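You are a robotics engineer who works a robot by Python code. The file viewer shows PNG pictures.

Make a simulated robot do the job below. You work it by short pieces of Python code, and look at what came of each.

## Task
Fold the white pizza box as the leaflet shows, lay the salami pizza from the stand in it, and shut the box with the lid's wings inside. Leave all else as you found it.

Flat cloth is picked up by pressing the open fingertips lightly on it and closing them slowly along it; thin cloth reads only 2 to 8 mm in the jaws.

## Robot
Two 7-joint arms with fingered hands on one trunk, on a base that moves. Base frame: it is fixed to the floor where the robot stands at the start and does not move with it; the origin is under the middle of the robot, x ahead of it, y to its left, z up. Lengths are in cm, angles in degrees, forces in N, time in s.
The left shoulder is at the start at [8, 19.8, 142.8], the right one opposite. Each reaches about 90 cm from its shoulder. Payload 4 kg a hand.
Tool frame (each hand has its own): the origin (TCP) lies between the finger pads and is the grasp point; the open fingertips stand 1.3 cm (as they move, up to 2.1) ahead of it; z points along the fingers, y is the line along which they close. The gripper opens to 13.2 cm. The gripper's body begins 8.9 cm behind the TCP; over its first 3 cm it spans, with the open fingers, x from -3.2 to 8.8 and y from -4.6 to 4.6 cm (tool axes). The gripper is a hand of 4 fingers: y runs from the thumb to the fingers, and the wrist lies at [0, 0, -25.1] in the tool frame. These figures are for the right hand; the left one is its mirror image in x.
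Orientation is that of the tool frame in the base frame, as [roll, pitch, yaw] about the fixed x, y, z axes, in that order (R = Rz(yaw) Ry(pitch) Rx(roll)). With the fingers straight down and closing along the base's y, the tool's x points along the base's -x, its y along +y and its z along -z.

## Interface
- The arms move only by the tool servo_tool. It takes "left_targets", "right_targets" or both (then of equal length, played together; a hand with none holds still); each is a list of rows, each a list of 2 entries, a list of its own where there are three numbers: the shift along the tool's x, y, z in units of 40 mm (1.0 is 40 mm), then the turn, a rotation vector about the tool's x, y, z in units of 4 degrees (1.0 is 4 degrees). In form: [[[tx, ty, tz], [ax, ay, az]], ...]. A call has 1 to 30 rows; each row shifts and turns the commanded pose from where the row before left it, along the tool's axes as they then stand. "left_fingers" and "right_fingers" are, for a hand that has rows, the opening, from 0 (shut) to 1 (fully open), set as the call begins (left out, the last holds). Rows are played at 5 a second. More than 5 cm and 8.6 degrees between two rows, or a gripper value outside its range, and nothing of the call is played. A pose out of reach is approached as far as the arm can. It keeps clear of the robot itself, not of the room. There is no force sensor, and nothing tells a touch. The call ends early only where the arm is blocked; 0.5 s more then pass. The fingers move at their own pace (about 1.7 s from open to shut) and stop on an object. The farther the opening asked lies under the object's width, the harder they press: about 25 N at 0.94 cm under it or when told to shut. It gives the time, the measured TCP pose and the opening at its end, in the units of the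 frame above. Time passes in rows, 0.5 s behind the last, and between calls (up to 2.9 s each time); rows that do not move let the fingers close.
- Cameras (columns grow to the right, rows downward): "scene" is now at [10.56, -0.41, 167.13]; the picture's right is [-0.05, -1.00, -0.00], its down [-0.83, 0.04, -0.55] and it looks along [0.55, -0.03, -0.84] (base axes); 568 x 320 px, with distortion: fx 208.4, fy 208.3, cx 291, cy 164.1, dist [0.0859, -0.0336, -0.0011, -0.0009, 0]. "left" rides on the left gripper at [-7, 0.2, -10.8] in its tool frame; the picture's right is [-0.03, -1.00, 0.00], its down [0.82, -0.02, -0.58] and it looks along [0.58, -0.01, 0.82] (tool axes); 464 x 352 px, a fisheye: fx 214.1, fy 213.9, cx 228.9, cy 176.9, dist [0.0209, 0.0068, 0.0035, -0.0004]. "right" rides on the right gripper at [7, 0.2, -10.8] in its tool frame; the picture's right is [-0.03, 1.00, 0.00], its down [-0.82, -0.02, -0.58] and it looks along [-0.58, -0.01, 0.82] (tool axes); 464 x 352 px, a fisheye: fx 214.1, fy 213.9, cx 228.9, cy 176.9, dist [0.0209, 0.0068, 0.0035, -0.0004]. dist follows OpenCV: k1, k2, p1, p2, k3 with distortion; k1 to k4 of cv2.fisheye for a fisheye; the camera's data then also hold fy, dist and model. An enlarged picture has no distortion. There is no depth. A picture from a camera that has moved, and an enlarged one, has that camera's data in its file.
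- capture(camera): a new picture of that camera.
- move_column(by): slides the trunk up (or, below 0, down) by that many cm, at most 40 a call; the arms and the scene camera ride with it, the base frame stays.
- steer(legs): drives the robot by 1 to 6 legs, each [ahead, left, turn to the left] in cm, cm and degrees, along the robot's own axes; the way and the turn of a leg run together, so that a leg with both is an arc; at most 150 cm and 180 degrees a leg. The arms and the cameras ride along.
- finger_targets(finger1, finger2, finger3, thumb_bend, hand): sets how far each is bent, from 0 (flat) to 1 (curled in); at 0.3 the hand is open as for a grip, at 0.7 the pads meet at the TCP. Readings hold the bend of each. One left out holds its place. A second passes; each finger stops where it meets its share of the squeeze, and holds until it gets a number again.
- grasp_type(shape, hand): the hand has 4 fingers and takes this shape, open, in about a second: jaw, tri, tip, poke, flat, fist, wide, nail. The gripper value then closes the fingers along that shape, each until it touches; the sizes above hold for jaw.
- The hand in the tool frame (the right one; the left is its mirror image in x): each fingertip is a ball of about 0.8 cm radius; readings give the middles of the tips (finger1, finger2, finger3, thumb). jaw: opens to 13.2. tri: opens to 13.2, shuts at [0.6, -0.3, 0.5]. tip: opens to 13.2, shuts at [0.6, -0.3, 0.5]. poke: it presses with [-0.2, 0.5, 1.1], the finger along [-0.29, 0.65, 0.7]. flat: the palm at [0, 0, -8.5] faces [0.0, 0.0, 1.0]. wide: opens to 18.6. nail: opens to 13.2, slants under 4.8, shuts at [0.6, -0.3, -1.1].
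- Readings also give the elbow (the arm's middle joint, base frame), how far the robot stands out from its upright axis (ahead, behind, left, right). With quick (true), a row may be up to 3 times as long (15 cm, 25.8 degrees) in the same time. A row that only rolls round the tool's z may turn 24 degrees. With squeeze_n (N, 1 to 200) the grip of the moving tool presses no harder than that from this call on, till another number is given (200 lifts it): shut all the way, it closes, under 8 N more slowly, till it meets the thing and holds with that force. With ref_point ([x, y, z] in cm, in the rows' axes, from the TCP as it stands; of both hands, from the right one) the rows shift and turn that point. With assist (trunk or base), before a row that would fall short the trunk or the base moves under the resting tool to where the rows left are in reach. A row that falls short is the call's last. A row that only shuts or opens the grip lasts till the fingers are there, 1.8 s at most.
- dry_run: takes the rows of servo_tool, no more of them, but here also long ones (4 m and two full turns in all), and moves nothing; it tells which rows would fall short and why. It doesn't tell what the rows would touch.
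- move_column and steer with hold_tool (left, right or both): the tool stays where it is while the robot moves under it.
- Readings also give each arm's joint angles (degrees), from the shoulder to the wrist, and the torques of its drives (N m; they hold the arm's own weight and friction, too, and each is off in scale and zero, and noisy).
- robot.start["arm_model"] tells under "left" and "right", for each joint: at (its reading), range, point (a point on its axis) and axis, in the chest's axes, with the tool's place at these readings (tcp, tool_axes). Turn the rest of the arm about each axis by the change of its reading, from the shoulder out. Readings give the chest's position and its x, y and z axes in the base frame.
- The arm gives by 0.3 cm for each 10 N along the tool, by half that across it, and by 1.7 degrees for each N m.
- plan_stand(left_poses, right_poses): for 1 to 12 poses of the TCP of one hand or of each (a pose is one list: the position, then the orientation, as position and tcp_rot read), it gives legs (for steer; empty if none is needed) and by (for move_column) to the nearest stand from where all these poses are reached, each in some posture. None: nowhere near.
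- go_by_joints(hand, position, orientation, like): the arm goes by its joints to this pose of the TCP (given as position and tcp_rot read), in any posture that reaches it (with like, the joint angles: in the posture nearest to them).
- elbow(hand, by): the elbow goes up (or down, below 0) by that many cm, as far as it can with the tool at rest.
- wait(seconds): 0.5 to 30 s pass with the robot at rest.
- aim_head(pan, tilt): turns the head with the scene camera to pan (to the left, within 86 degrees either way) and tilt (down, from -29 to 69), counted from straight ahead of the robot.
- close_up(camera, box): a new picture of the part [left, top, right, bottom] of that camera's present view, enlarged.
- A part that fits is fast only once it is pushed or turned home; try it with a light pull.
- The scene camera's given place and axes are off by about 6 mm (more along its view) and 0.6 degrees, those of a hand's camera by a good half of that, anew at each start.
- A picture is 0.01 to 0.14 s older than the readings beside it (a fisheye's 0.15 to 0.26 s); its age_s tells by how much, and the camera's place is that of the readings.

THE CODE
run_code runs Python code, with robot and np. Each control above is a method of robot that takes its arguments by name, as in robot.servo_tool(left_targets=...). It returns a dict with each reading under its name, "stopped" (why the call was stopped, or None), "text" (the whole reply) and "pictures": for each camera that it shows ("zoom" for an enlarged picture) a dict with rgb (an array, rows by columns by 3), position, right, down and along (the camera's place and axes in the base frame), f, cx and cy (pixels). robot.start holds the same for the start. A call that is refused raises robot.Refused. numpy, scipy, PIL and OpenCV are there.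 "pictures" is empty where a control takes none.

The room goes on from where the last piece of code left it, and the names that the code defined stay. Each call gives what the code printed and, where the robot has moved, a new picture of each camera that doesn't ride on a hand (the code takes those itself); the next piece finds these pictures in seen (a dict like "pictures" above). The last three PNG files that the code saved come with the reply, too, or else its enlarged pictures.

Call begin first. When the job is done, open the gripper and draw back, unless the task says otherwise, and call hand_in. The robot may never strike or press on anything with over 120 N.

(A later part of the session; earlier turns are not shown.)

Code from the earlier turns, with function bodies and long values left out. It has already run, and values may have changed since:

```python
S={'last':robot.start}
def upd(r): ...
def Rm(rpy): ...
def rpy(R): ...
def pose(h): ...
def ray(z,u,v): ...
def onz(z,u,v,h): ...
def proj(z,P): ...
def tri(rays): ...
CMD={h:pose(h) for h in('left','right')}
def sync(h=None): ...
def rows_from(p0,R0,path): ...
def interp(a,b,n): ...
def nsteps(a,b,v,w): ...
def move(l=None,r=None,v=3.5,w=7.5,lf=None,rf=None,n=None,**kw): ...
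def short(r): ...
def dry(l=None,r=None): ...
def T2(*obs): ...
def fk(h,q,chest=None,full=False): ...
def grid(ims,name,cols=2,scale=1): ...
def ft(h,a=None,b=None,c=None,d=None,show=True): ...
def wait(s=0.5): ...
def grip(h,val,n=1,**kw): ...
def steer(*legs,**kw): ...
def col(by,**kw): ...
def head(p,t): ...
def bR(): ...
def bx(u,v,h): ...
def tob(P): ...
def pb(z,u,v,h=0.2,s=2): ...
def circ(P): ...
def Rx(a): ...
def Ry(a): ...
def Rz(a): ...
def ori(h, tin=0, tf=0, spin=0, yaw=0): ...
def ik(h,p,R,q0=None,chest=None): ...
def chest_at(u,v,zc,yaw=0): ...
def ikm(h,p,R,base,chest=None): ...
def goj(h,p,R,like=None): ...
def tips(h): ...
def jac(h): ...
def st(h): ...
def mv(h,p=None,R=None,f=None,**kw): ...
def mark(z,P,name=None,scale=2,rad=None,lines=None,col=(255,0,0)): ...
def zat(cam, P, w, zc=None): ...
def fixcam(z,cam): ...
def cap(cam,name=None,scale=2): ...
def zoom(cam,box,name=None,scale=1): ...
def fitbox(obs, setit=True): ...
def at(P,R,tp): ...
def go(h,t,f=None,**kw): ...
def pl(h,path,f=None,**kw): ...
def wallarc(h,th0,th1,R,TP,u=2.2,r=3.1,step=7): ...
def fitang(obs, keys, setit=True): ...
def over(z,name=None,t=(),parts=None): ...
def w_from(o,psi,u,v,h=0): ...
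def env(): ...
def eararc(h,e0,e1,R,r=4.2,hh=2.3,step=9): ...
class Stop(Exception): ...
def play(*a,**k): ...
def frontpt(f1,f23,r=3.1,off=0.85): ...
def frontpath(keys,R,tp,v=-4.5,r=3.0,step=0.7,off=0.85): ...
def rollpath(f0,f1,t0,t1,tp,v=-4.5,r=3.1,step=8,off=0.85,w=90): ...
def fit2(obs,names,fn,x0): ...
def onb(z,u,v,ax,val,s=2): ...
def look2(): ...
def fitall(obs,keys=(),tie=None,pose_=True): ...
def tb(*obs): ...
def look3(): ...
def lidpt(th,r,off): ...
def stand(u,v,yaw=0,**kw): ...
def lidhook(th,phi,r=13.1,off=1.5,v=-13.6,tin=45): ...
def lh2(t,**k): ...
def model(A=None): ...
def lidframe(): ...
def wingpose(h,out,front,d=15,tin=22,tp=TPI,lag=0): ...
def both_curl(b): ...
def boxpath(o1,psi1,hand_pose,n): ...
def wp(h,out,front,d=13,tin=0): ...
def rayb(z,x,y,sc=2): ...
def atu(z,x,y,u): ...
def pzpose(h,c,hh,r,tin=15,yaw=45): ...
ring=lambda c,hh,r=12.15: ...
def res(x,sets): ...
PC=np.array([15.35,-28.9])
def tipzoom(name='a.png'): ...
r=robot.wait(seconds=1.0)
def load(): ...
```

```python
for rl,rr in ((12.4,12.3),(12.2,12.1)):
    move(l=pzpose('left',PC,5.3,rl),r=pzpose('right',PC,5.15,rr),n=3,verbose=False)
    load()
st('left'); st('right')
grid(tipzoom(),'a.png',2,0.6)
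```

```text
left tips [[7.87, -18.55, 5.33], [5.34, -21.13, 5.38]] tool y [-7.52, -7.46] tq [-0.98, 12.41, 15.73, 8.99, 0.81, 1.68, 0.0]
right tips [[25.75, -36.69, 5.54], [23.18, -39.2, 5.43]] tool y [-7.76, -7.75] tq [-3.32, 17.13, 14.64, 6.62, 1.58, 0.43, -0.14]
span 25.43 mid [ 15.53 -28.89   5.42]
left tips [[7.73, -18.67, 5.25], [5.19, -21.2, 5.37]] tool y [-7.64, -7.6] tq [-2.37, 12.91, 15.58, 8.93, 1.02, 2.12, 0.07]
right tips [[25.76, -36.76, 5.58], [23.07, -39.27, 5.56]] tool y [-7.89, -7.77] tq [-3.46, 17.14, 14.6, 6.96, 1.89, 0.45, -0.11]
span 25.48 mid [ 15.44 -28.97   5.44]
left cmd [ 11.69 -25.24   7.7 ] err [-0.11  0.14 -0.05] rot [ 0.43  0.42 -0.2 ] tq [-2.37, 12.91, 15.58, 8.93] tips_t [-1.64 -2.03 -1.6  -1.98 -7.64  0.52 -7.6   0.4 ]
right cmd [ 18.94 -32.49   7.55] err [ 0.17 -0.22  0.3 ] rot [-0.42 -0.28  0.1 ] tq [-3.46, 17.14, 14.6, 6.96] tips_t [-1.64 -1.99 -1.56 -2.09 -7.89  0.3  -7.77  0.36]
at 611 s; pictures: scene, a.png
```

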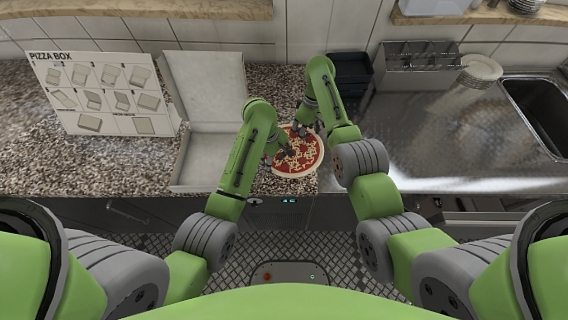

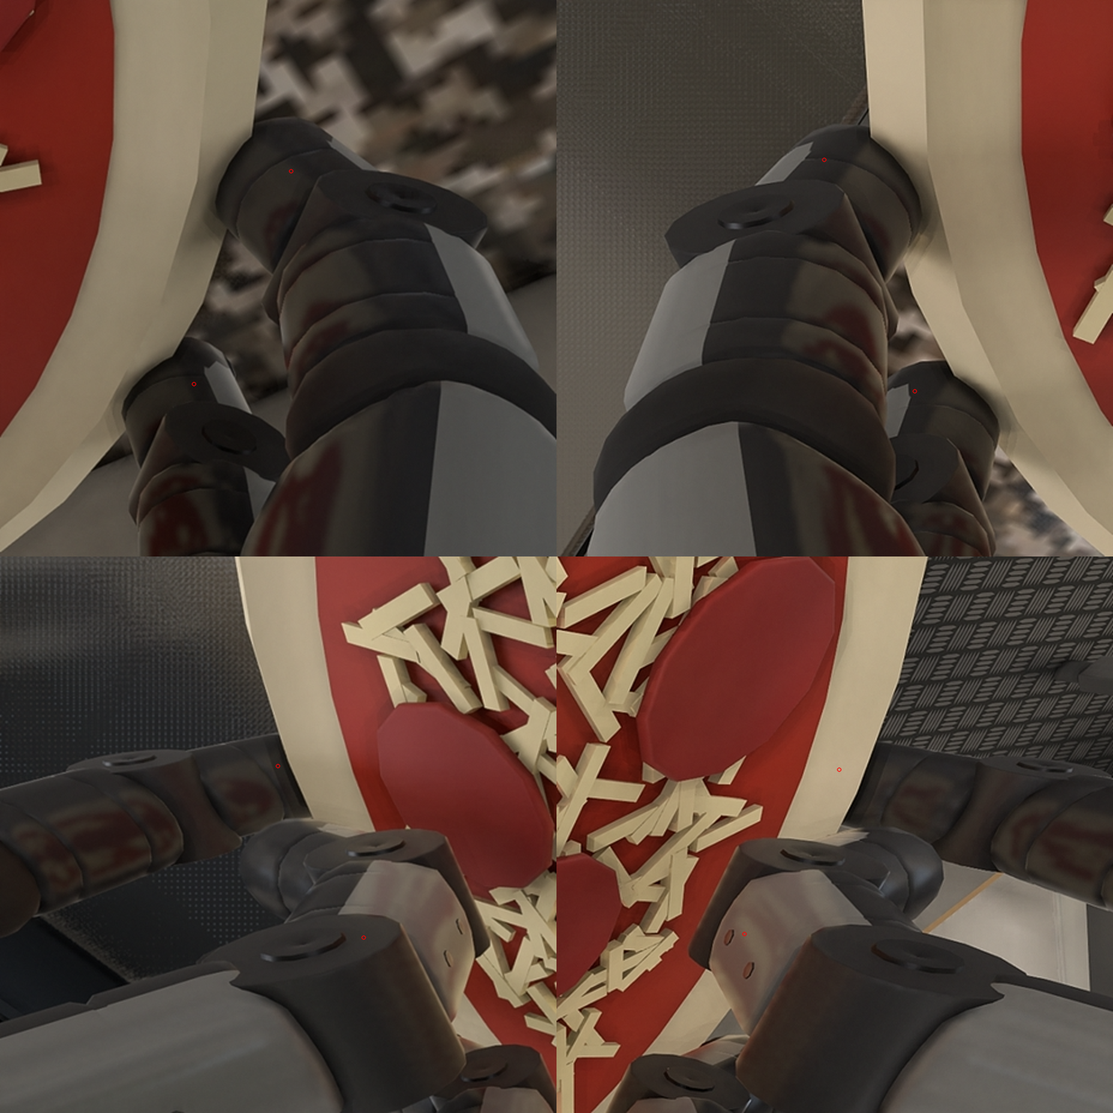

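```python
RL,RR=12.0,11.9
move(l=pzpose('left',PC,5.3,RL),r=pzpose('right',PC,5.1,RR),n=3,verbose=False)
load()
A0=cap('left','b.png')
move(l=pzpose('left',PC,6.3,RL),r=pzpose('right',PC,6.1,RR),n=4,verbose=False)
load()
wait(2.0); load()
A1=cap('left','c.png')
grid(tipzoom(),'a.png',2,0.6)
```

```text
left tips [[7.75, -18.73, 5.17], [5.16, -21.18, 5.3]] tool y [-7.62, -7.67] tq [-2.1, 13.79, 16.47, 9.15, 1.24, 2.33, 0.05]
right tips [[25.78, -36.52, 5.54], [23.19, -39.1, 5.54]] tool y [-7.97, -7.96] tq [-3.9, 18.04, 13.98, 6.41, 2.21, 0.58, -0.17]
span 25.37 mid [ 15.47 -28.88   5.39]
left tips [[8.04, -18.82, 6.19], [5.46, -21.27, 6.32]] tool y [-7.62, -7.67] tq [-1.82, 13.54, 17.29, 10.1, 1.28, 2.41, 0.04]
right tips [[25.74, -36.58, 6.39], [23.12, -39.06, 6.33]] tool y [-8.03, -7.96] tq [-4.91, 17.39, 15.04, 6.7, 2.51, 0.65, -0.12]
span 25.08 mid [ 15.59 -28.93   6.31]
left tips [[8.02, -18.8, 6.19], [5.44, -21.25, 6.32]] tool y [-7.62, -7.67] tq [-2.16, 13.86, 17.09, 9.97, 1.24, 2.44, 0.01]
right tips [[25.72, -36.58, 6.4], [23.1, -39.06, 6.34]] tool y [-8.03, -7.96] tq [-4.78, 17.98, 14.94, 6.73, 2.4, 0.75, -0.19]
span 25.08 mid [ 15.57 -28.92   6.31]
at 615 s; pictures: scene, b.png, c.png, a.png
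```

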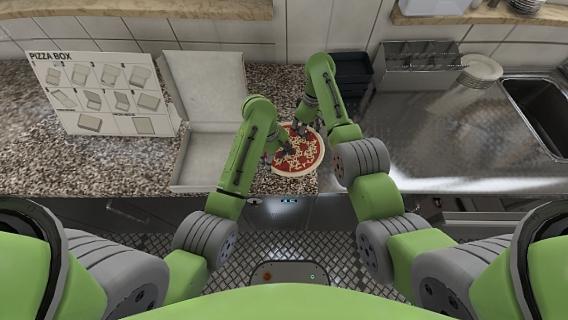

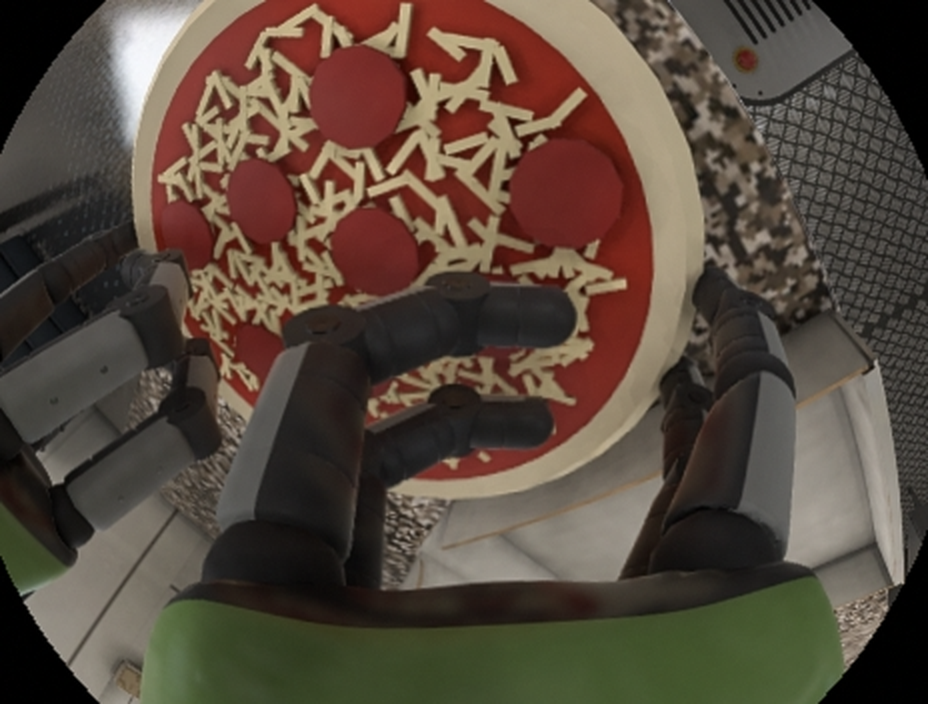

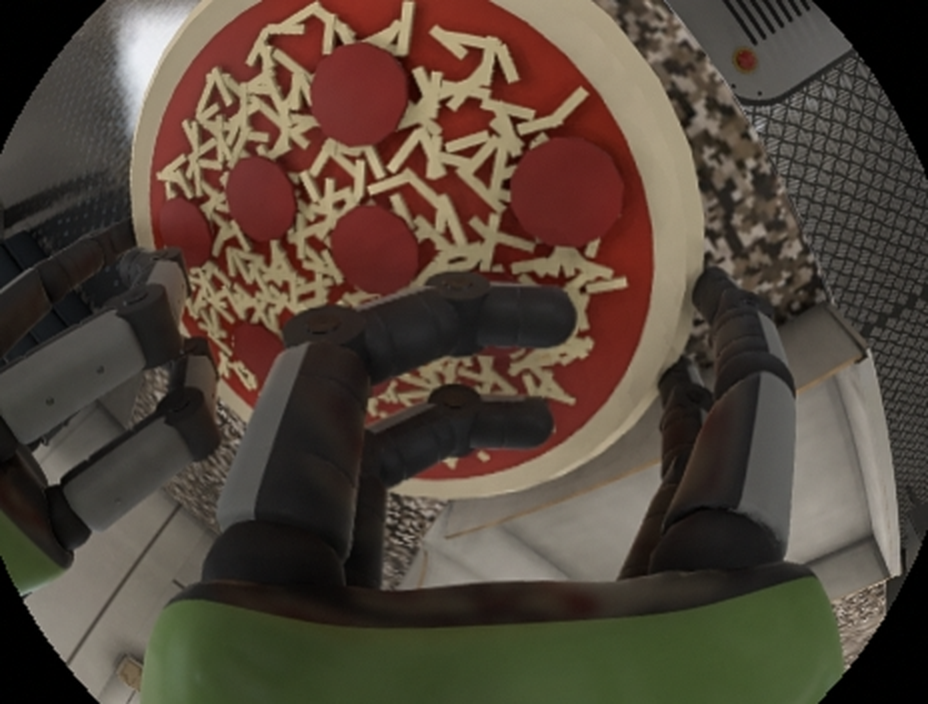

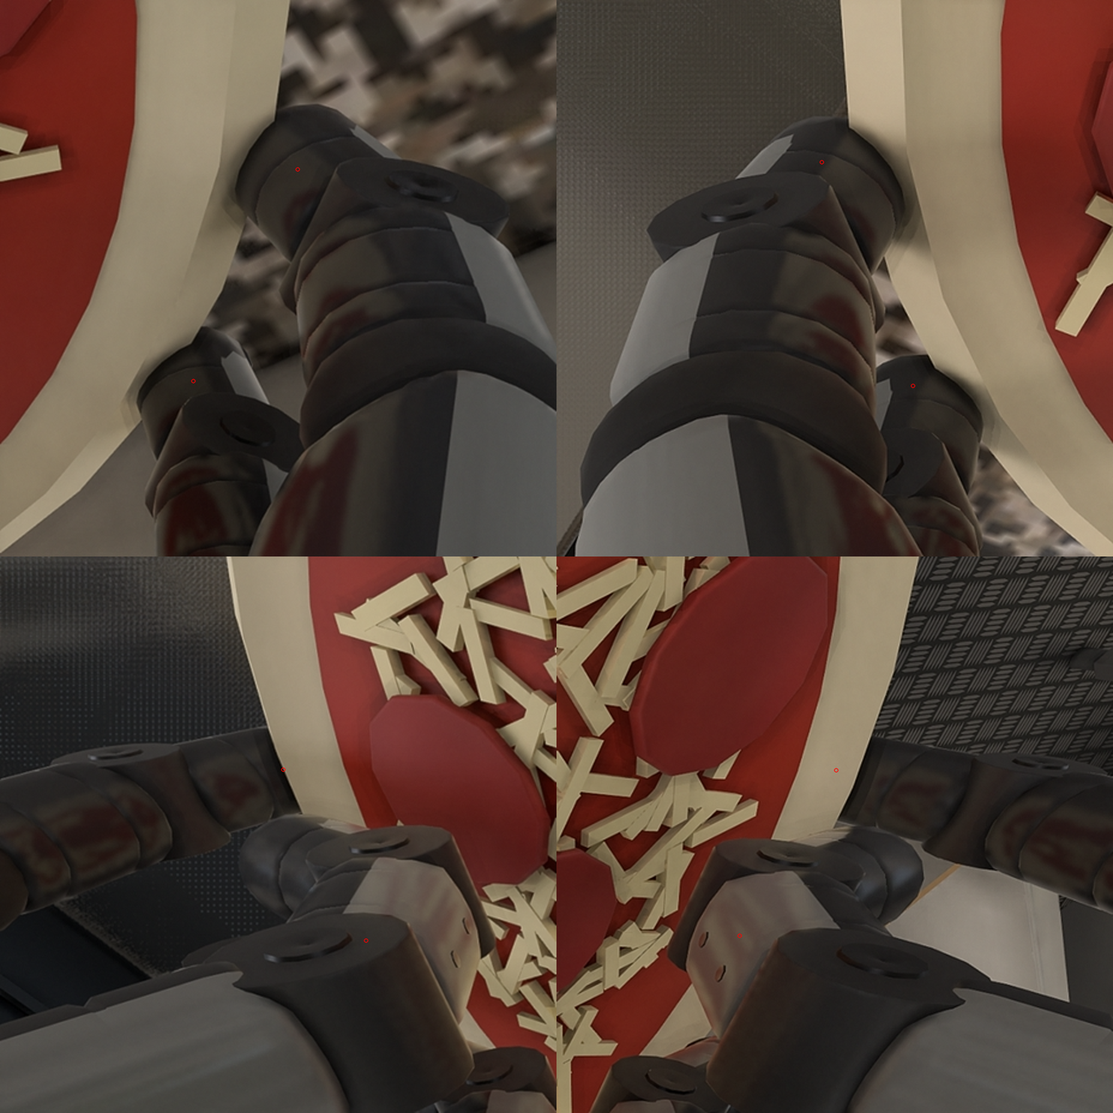

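```python
move(l=pzpose('left',PC,8.8,RL),r=pzpose('right',PC,8.6,RR),n=6,verbose=False)
load()
# remember commanded poses relative to the base so the clamp is kept through the drive
def basepose():
    x,y,a=S['last']['robot x, y, heading']; return np.array([x,y,0.]),Rz(a)
print(Rz(90).round(2))
o,Rb=basepose(); REL={h:(Rb.T@(CMD[h][0]-o),Rb.T@CMD[h][1]) for h in ('left','right')}
r=robot.steer(legs=[[-3.5,4,0]]); S['last']=r; print(r['stopped'],r['robot x, y, heading'])
load()
cap('left','a.png'); cap('right','b.png')
```

```text
left tips [[7.96, -18.7, 8.61], [5.38, -21.16, 8.73]] tool y [-7.62, -7.67] tq [-2.18, 14.32, 16.75, 9.46, 1.24, 2.38, 0.03]
right tips [[25.89, -36.53, 8.91], [23.27, -39.02, 8.85]] tool y [-8.03, -7.96] tq [-5.04, 18.2, 14.68, 6.57, 2.45, 0.8, -0.11]
span 25.28 mid [ 15.62 -28.85   8.77]
[[ 0. -1.  0.]
 [ 1.  0.  0.]
 [ 0.  0.  1.]]
None [12.15, -6.1, -17.6]
left tips [[3.96, -14.55, 8.64], [1.4, -17.04, 8.84]] tool y [-7.68, -7.67] tq [-1.95, 14.25, 16.91, 9.59, 1.25, 2.58, -0.03]
right tips [[22.0, -32.36, 9.04], [19.49, -34.91, 8.9]] tool y [-8.03, -8.09] tq [-3.49, 17.74, 14.96, 6.25, 2.37, 0.87, -0.21]
span 25.38 mid [ 11.71 -24.72   8.85]
at 619 s; pictures: scene, a.png, b.png
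```

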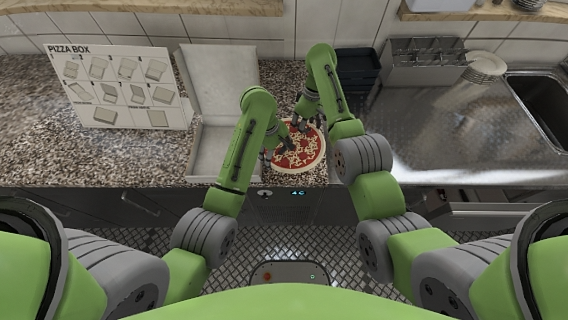

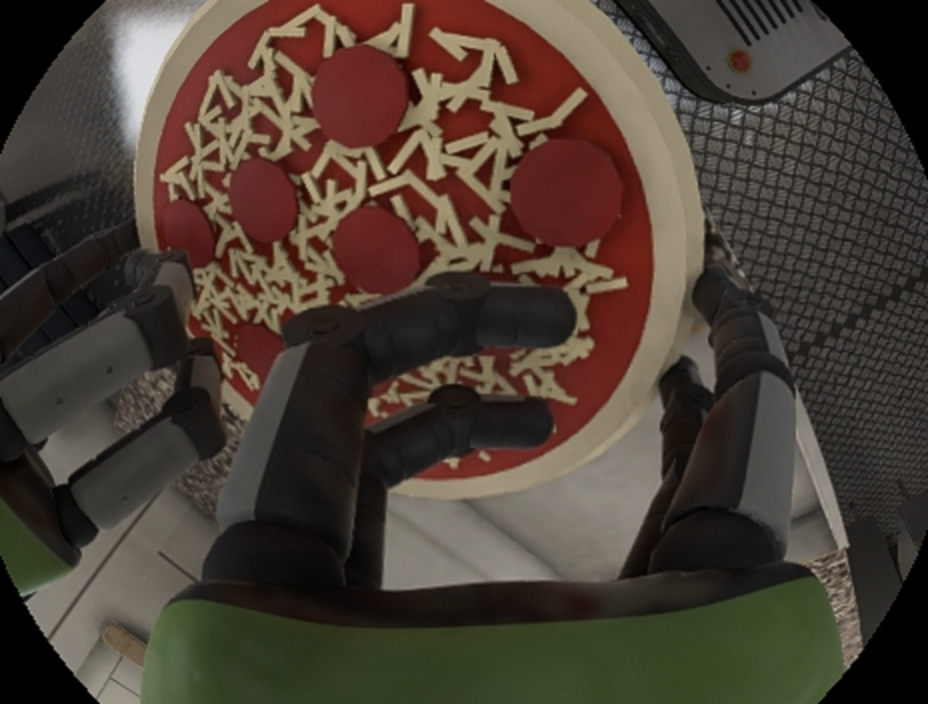

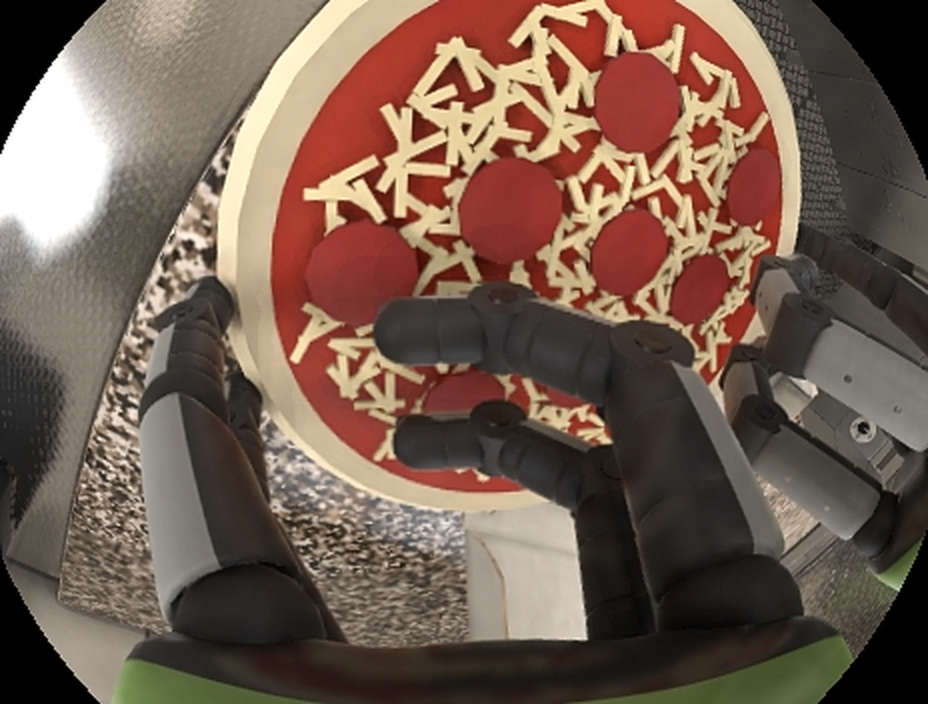

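```python
for leg in ([0,12,0],[0.3,12.5,0]):
    r=robot.steer(legs=[leg]); S['last']=r; print(r['stopped'],r['robot x, y, heading'])
    load()
o,Rb=basepose()
for h in ('left','right'):
    CMD[h]=(o+Rb@REL[h][0],Rb@REL[h][1]); st(h)
cap('left','a.png'); cap('right','b.png')
z=zat('scene',(13,0,5),65); over(z,'c.png'); F4=z
```

```text
None [15.52, 5.22, -17.5]
left tips [[4.34, -2.73, 8.57], [1.78, -5.22, 8.77]] tool y [-7.68, -7.67] tq [-2.12, 13.34, 17.07, 10.09, 1.29, 2.51, -0.01]
right tips [[22.24, -20.59, 8.77], [19.73, -23.14, 8.64]] tool y [-8.03, -8.09] tq [-4.28, 17.68, 15.24, 6.86, 2.35, 0.75, -0.16]
span 25.33 mid [ 12.03 -12.92   8.69]
None [19.37, 16.8, -17.7]
left tips [[4.49, 9.89, 8.43], [1.93, 7.4, 8.63]] tool y [-7.68, -7.67] tq [-2.2, 14.28, 16.95, 9.81, 1.31, 2.49, -0.01]
right tips [[22.37, -8.0, 8.9], [19.86, -10.56, 8.77]] tool y [-8.03, -8.09] tq [-3.87, 18.51, 14.56, 6.37, 2.34, 0.81, -0.14]
span 25.34 mid [12.16 -0.32  8.68]
left cmd [ 8.4   2.97 11.2 ] err [ 0.03  0.5  -0.42] rot [ 0.35  0.49 -0.  ] tq [-2.2, 14.28, 16.95, 9.81] tips_t [-1.64 -2.03 -1.6  -1.98 -7.68  0.45 -7.67  0.25]
right cmd [15.37 -4.   11.  ] err [0.23 0.16 0.09] rot [-0.49 -0.21  0.1 ] tq [-3.87, 18.51, 14.56, 6.37] tips_t [-1.64 -1.99 -1.56 -2.09 -8.03  0.18 -8.09  0.31]
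at 622 s; pictures: scene, a.png, b.png, c.png
```

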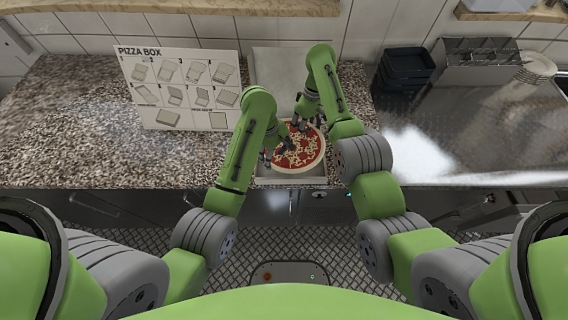

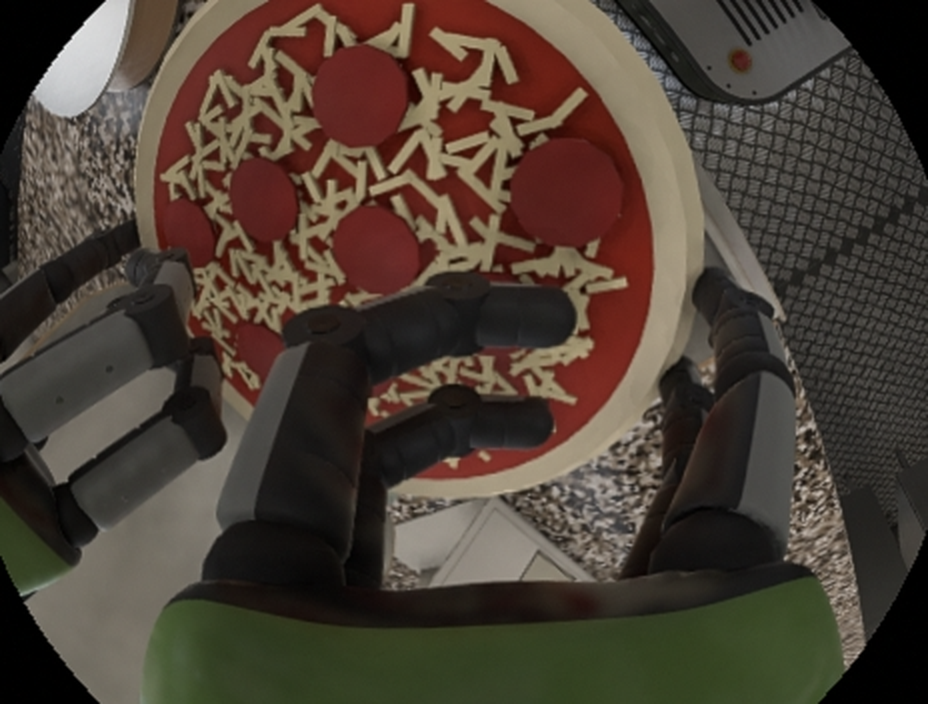

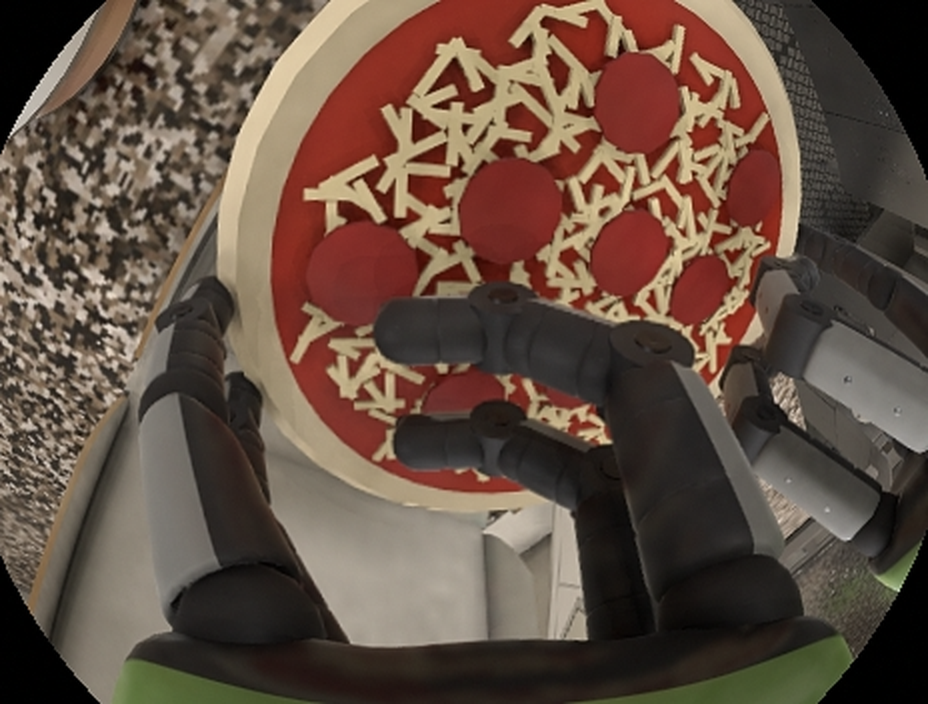

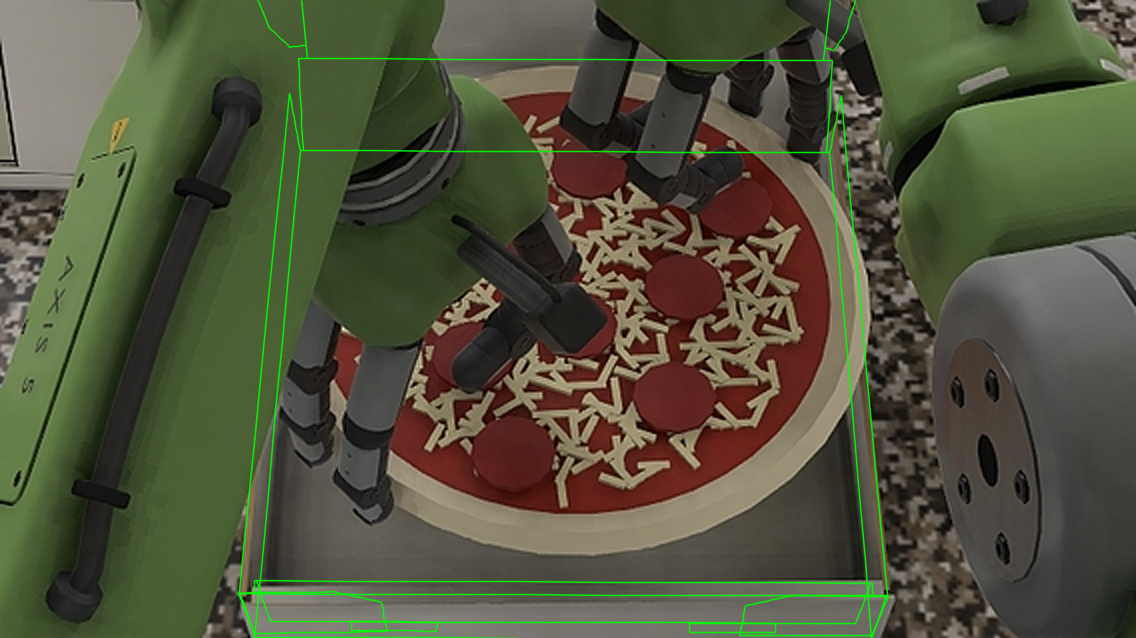

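```python
pp=[(590,555),(500,547),(420,518),(680,540),(770,492),(835,425),(868,340),(868,280),(845,205),(790,135),(560,65),(490,74)]
for hh in (8.7,9.1,9.4): print(hh,circ(np.array([pb(F4,a,b,hh) for a,b in pp])))
print('front corners',pb(F4,242,596,4.6),pb(F4,893,598,4.6),'ridge inner',pb(F4,560,583,4.9),'ridge outer',pb(F4,560,600,4.9))
def shift(du,dv,dh,n=None,v=1.0):
    d=bR()@np.array([du,dv,dh])
    move(l=(CMD['left'][0]+d,CMD['left'][1]),r=(CMD['right'][0]+d,CMD['right'][1]),n=n or max(3,int(np.ceil(np.linalg.norm(d)/0.5))),verbose=False)
    load()
```

```text
8.7 (array([12.06, -0.44]), np.float64(12.383644734775801))
9.1 (array([11.78, -0.43]), np.float64(12.304830766694497))
9.4 (array([11.57, -0.43]), np.float64(12.245720290633505))
front corners [-0.2  12.97  4.6 ] [ -0.18 -13.35   4.6 ] ridge inner [0.29 0.12 4.9 ] ridge outer [-0.47  0.12  4.9 ]
at 622 s; pictures: none, as the robot has not moved
```

```python
shift(1.35,0.2,0)
shift(0,0,-2.4)
cap('left','a.png'); cap('right','b.png')
z=zat('scene',(13,0,5),65); mark(z,ring((13.35,-0.2),6.6,12.25),'c.png'); F5=z
```

```text
left tips [[5.85, 9.76, 8.56], [3.17, 7.34, 8.74]] tool y [-7.68, -7.82] tq [-2.32, 14.31, 17.11, 10.21, 1.26, 2.7, -0.03]
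right tips [[23.86, -8.18, 8.87], [21.21, -10.61, 8.81]] tool y [-8.15, -8.01] tq [-5.28, 17.95, 14.93, 7.05, 2.61, 0.82, -0.13]
span 25.43 mid [13.52 -0.42  8.75]
left tips [[5.94, 9.69, 6.16], [3.25, 7.28, 6.34]] tool y [-7.68, -7.82] tq [-2.45, 14.52, 17.2, 10.18, 1.28, 2.61, 0.0]
right tips [[23.85, -8.08, 6.31], [21.2, -10.5, 6.25]] tool y [-8.15, -8.01] tq [-4.5, 18.66, 15.24, 7.14, 2.54, 0.64, -0.16]
span 25.25 mid [13.56 -0.4   6.27]
at 625 s; pictures: scene, a.png, b.png, c.png
```

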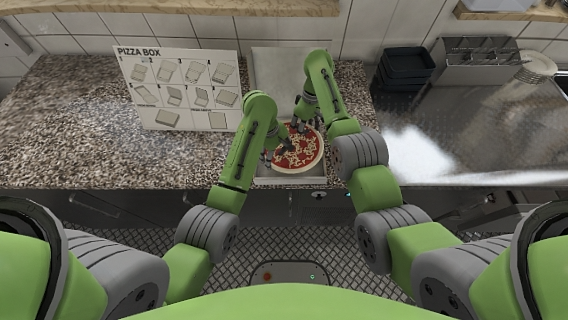

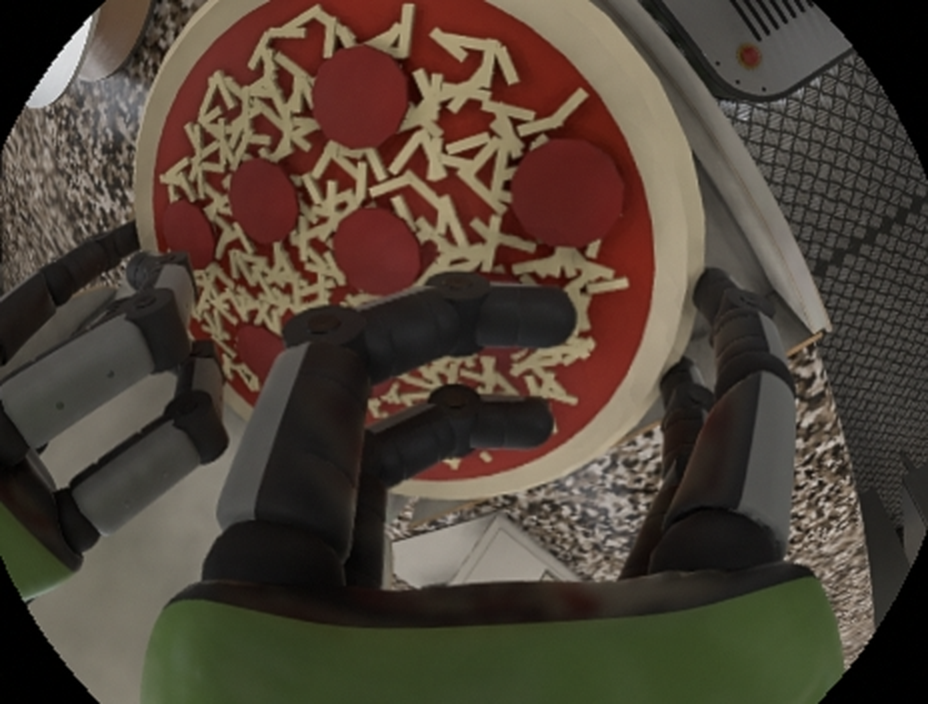

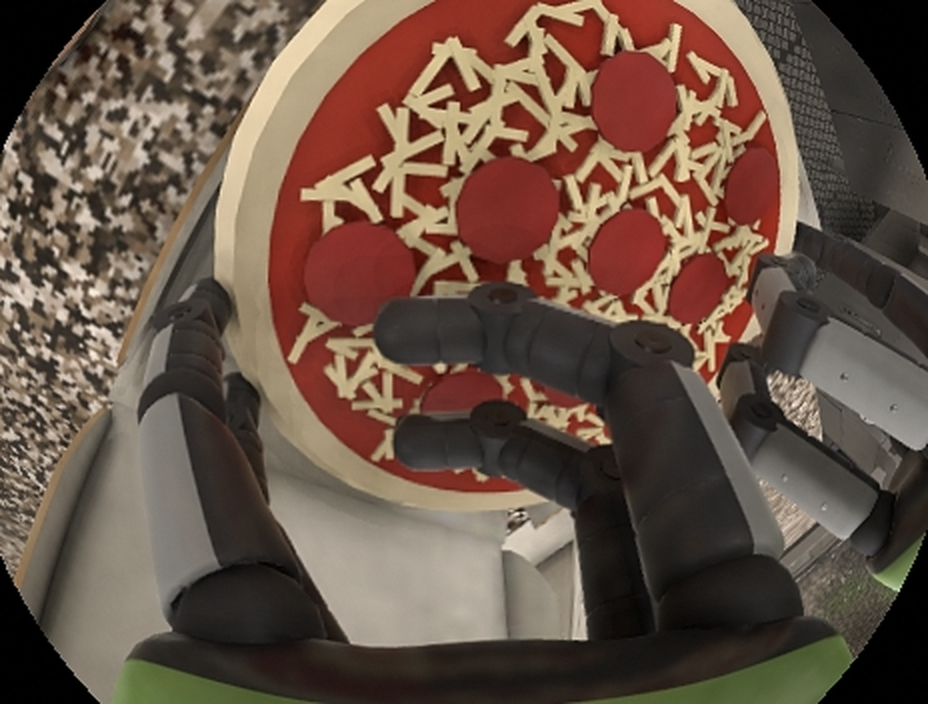

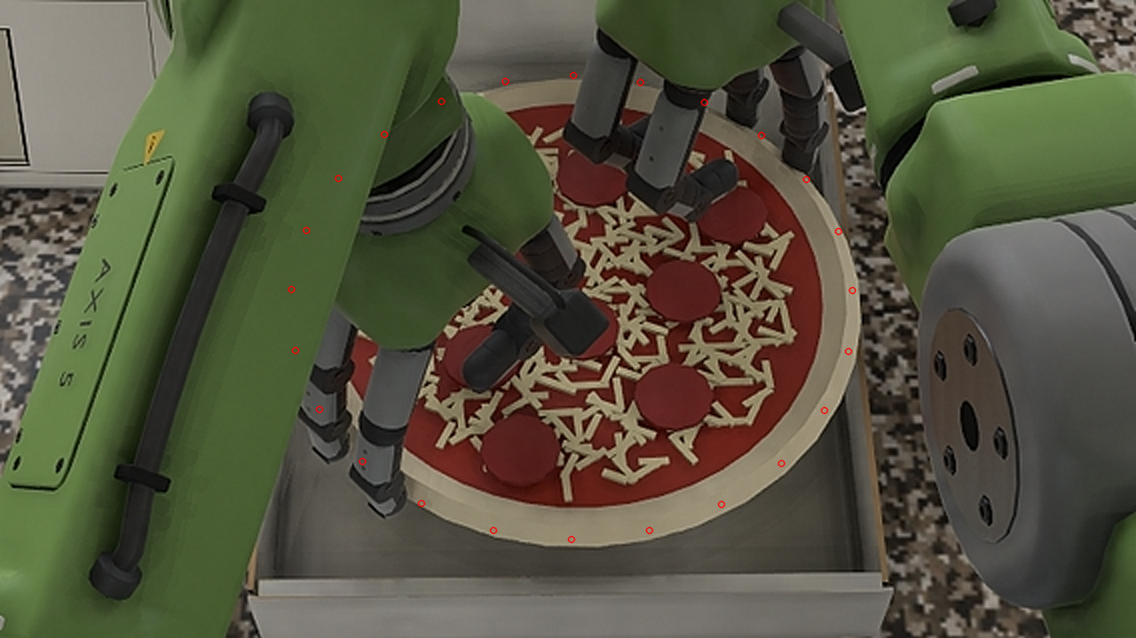

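```python
shift(0.05,0.35,0)
shift(0,0,-1.8)
cap('left','a.png'); cap('right','b.png')
z=zat('scene',(13,0,5),65); mark(z,ring((13.3,-0.2),4.8,12.25),'c.png'); F5=z
```

```text
left tips [[6.05, 10.17, 6.23], [3.36, 7.75, 6.41]] tool y [-7.68, -7.82] tq [-1.95, 15.02, 17.1, 9.68, 1.3, 2.32, -0.02]
right tips [[23.98, -7.86, 6.37], [21.33, -10.28, 6.33]] tool y [-8.15, -8.01] tq [-4.99, 19.22, 14.48, 6.79, 2.32, 0.68, -0.19]
span 25.45 mid [13.68 -0.05  6.33]
left tips [[5.84, 10.12, 4.33], [3.16, 7.7, 4.51]] tool y [-7.68, -7.82] tq [-1.94, 14.35, 16.94, 10.21, 1.14, 2.29, 0.02]
right tips [[23.91, -7.91, 4.6], [21.21, -10.37, 4.55]] tool y [-8.15, -7.99] tq [-3.98, 18.42, 15.29, 7.02, 2.14, 0.57, -0.2]
span 25.53 mid [13.53 -0.11  4.5 ]
at 627 s; pictures: scene, a.png, b.png, c.png
```

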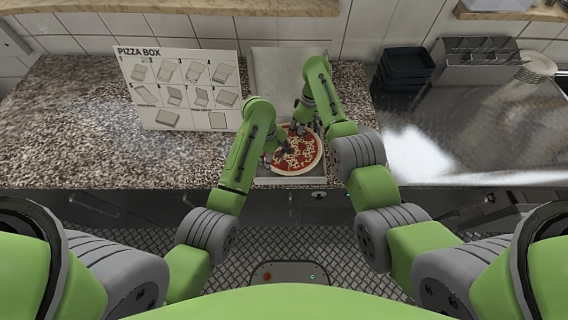

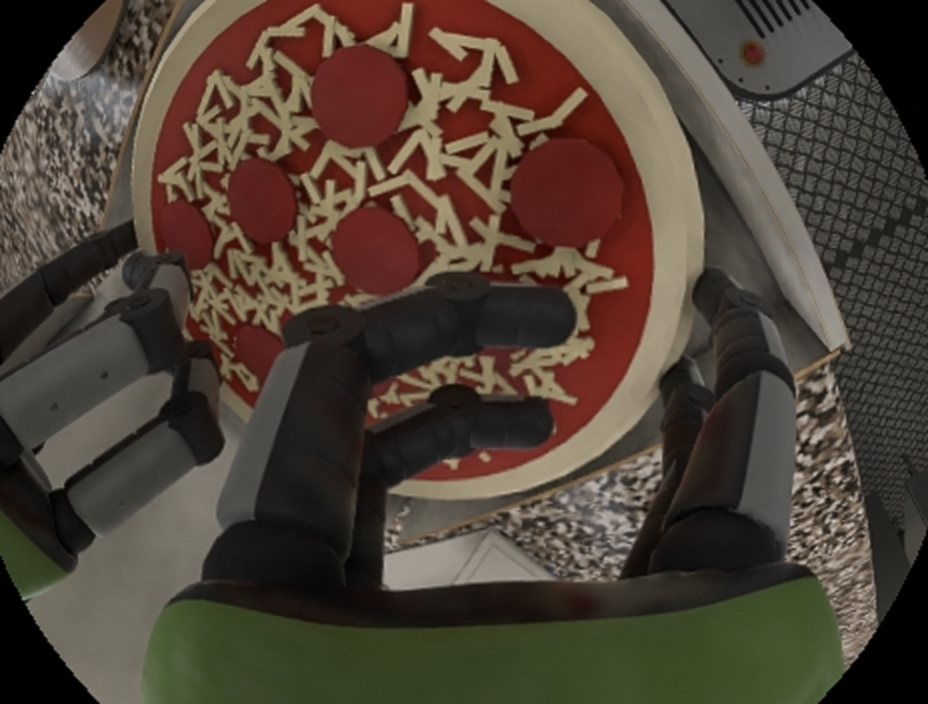

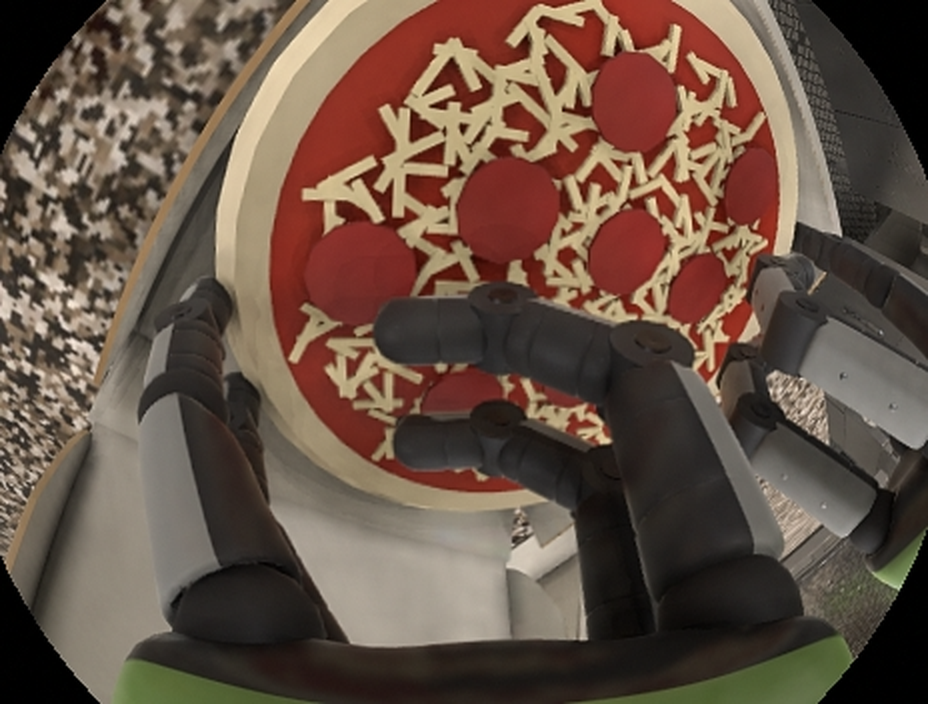

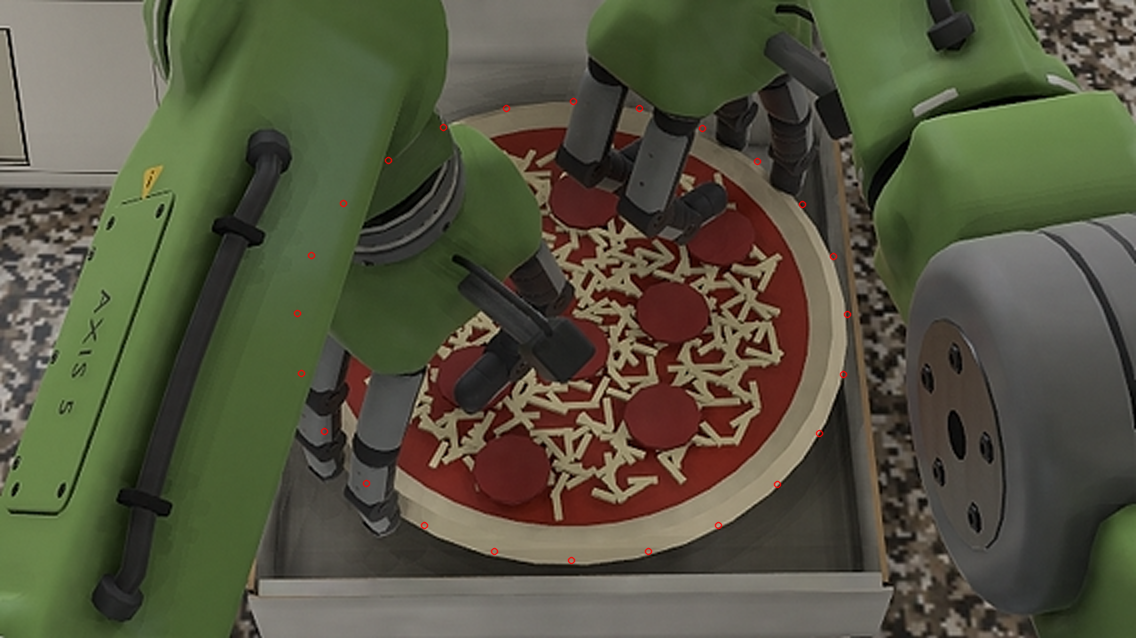

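```python
shift(0,0,-2.0,n=5)
shift(0,0,-1.1,n=4)
st('left'); st('right')
cap('left','a.png'); cap('right','b.png')
z=zat('scene',(13,0,5),65); mark(z,ring((13.3,-0.2),1.7,12.25),'c.png'); F5=z
```

```text
left tips [[5.9, 10.18, 2.49], [3.31, 7.73, 2.59]] tool y [-7.62, -7.69] tq [-2.57, 14.82, 16.73, 9.79, 1.14, 2.38, 0.01]
right tips [[23.91, -7.74, 2.54], [21.29, -10.2, 2.53]] tool y [-8.1, -7.99] tq [-4.33, 18.52, 14.89, 7.06, 2.19, 0.38, -0.14]
span 25.39 mid [13.6  -0.01  2.54]
left tips [[5.96, 10.05, 1.38], [3.37, 7.6, 1.49]] tool y [-7.62, -7.69] tq [-2.31, 15.17, 16.94, 10.24, 1.17, 2.4, -0.02]
right tips [[23.93, -7.79, 1.38], [21.31, -10.24, 1.36]] tool y [-8.1, -7.99] tq [-4.29, 18.82, 14.75, 6.66, 2.24, 0.44, -0.16]
span 25.31 mid [13.64 -0.1   1.4 ]
left cmd [9.8  3.52 3.9 ] err [ 0.04  0.11 -0.23] rot [ 0.35  0.49 -0.  ] tq [-2.31, 15.17, 16.94, 10.24] tips_t [-1.64 -2.03 -1.6  -1.98 -7.62  0.4  -7.69  0.28]
right cmd [16.77 -3.45  3.7 ] err [ 0.39 -0.09 -0.08] rot [-0.35 -0.21  0.1 ] tq [-4.29, 18.82, 14.75, 6.66] tips_t [-1.64 -1.99 -1.56 -2.09 -8.1   0.2  -7.99  0.26]
at 629 s; pictures: scene, a.png, b.png, c.png
```

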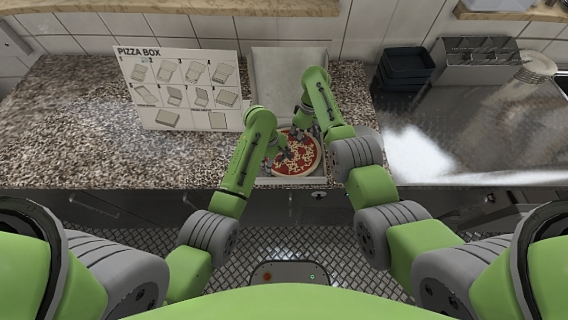

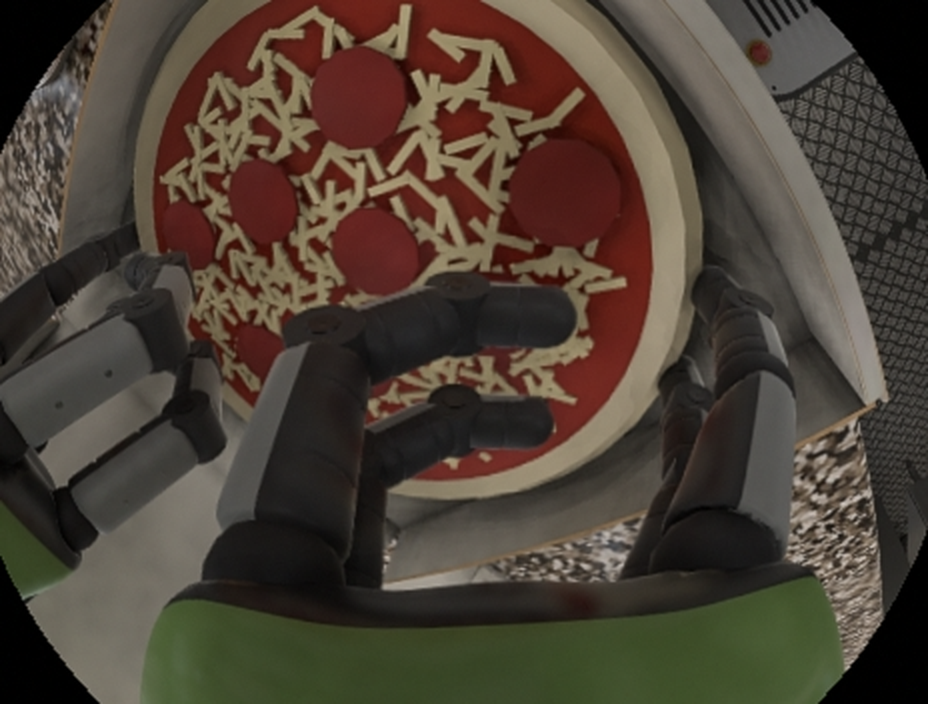

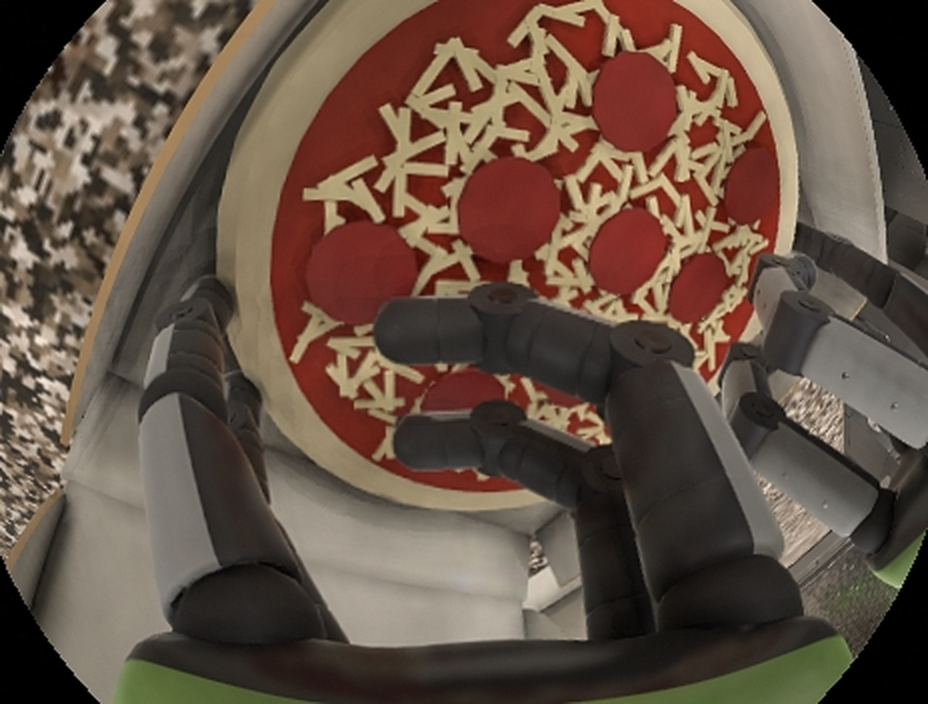

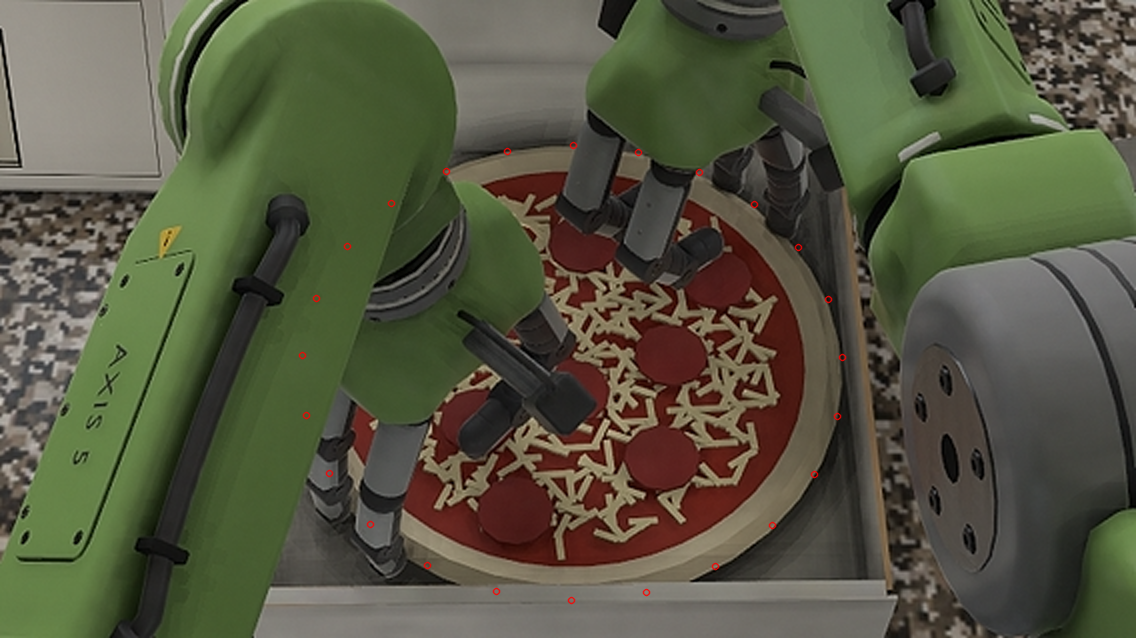

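```python
shift(0,-0.12,-0.35,n=3)
tp=np.array([0,-7.4,0.5])
PL=tob(CMD['left'][0]+CMD['left'][1]@tp); PR=tob(CMD['right'][0]+CMD['right'][1]@tp)
C=(PL+PR)/2; r0=np.linalg.norm((PL-PR)[:2])/2
print(PL,PR,C,r0)
hl,hr=PL[2],PR[2]
move(l=pzpose('left',C[:2],hl,r0+0.6,13),r=pzpose('right',C[:2],hr+0.05,r0+0.6,13),n=4,verbose=False); load()
move(l=pzpose('left',C[:2],hl,r0+1.35,10),r=pzpose('right',C[:2],hr+0.15,r0+1.35,10),n=5,verbose=False); load()
cap('left','a.png'); cap('right','b.png')
z=zat('scene',(13,0,5),65); mark(z,ring((13.3,-0.2),1.1,12.25),'c.png'); F5=z
```

```text
left tips [[5.97, 10.08, 0.99], [3.38, 7.63, 1.1]] tool y [-7.62, -7.69] tq [-2.06, 14.86, 17.18, 10.32, 1.22, 2.35, -0.04]
right tips [[23.87, -7.91, 1.24], [21.25, -10.37, 1.22]] tool y [-8.1, -7.99] tq [-4.36, 18.1, 14.54, 7.04, 2.27, 0.42, -0.16]
span 25.38 mid [13.62 -0.14  1.14]
[4.83 8.36 1.15] [21.73 -8.54  0.95] [13.28 -0.09  1.05] 11.94999999999999
left tips [[5.8, 10.23, 1.04], [3.29, 7.63, 1.21]] tool y [-7.56, -7.44] tq [-0.96, 12.74, 15.42, 9.16, 0.49, 1.19, 0.0]
right tips [[23.81, -7.81, 0.99], [21.15, -10.23, 1.09]] tool y [-7.7, -7.52] tq [-1.83, 20.54, 15.18, 7.6, 1.04, 0.1, -0.13]
span 25.38 mid [13.51 -0.04  1.08]
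left tips [[5.27, 10.5, 1.31], [3.01, 7.52, 1.16]] tool y [-7.38, -6.9] tq [-0.23, 10.74, 14.03, 7.31, 0.22, 0.31, 0.03]
right tips [[23.89, -7.97, 0.97], [21.48, -10.57, 1.03]] tool y [-7.19, -7.3] tq [0.68, 20.6, 15.25, 8.28, 0.16, -0.05, -0.12]
span 26.04 mid [13.41 -0.13  1.12]
at 633 s; pictures: scene, a.png, b.png, c.png
```

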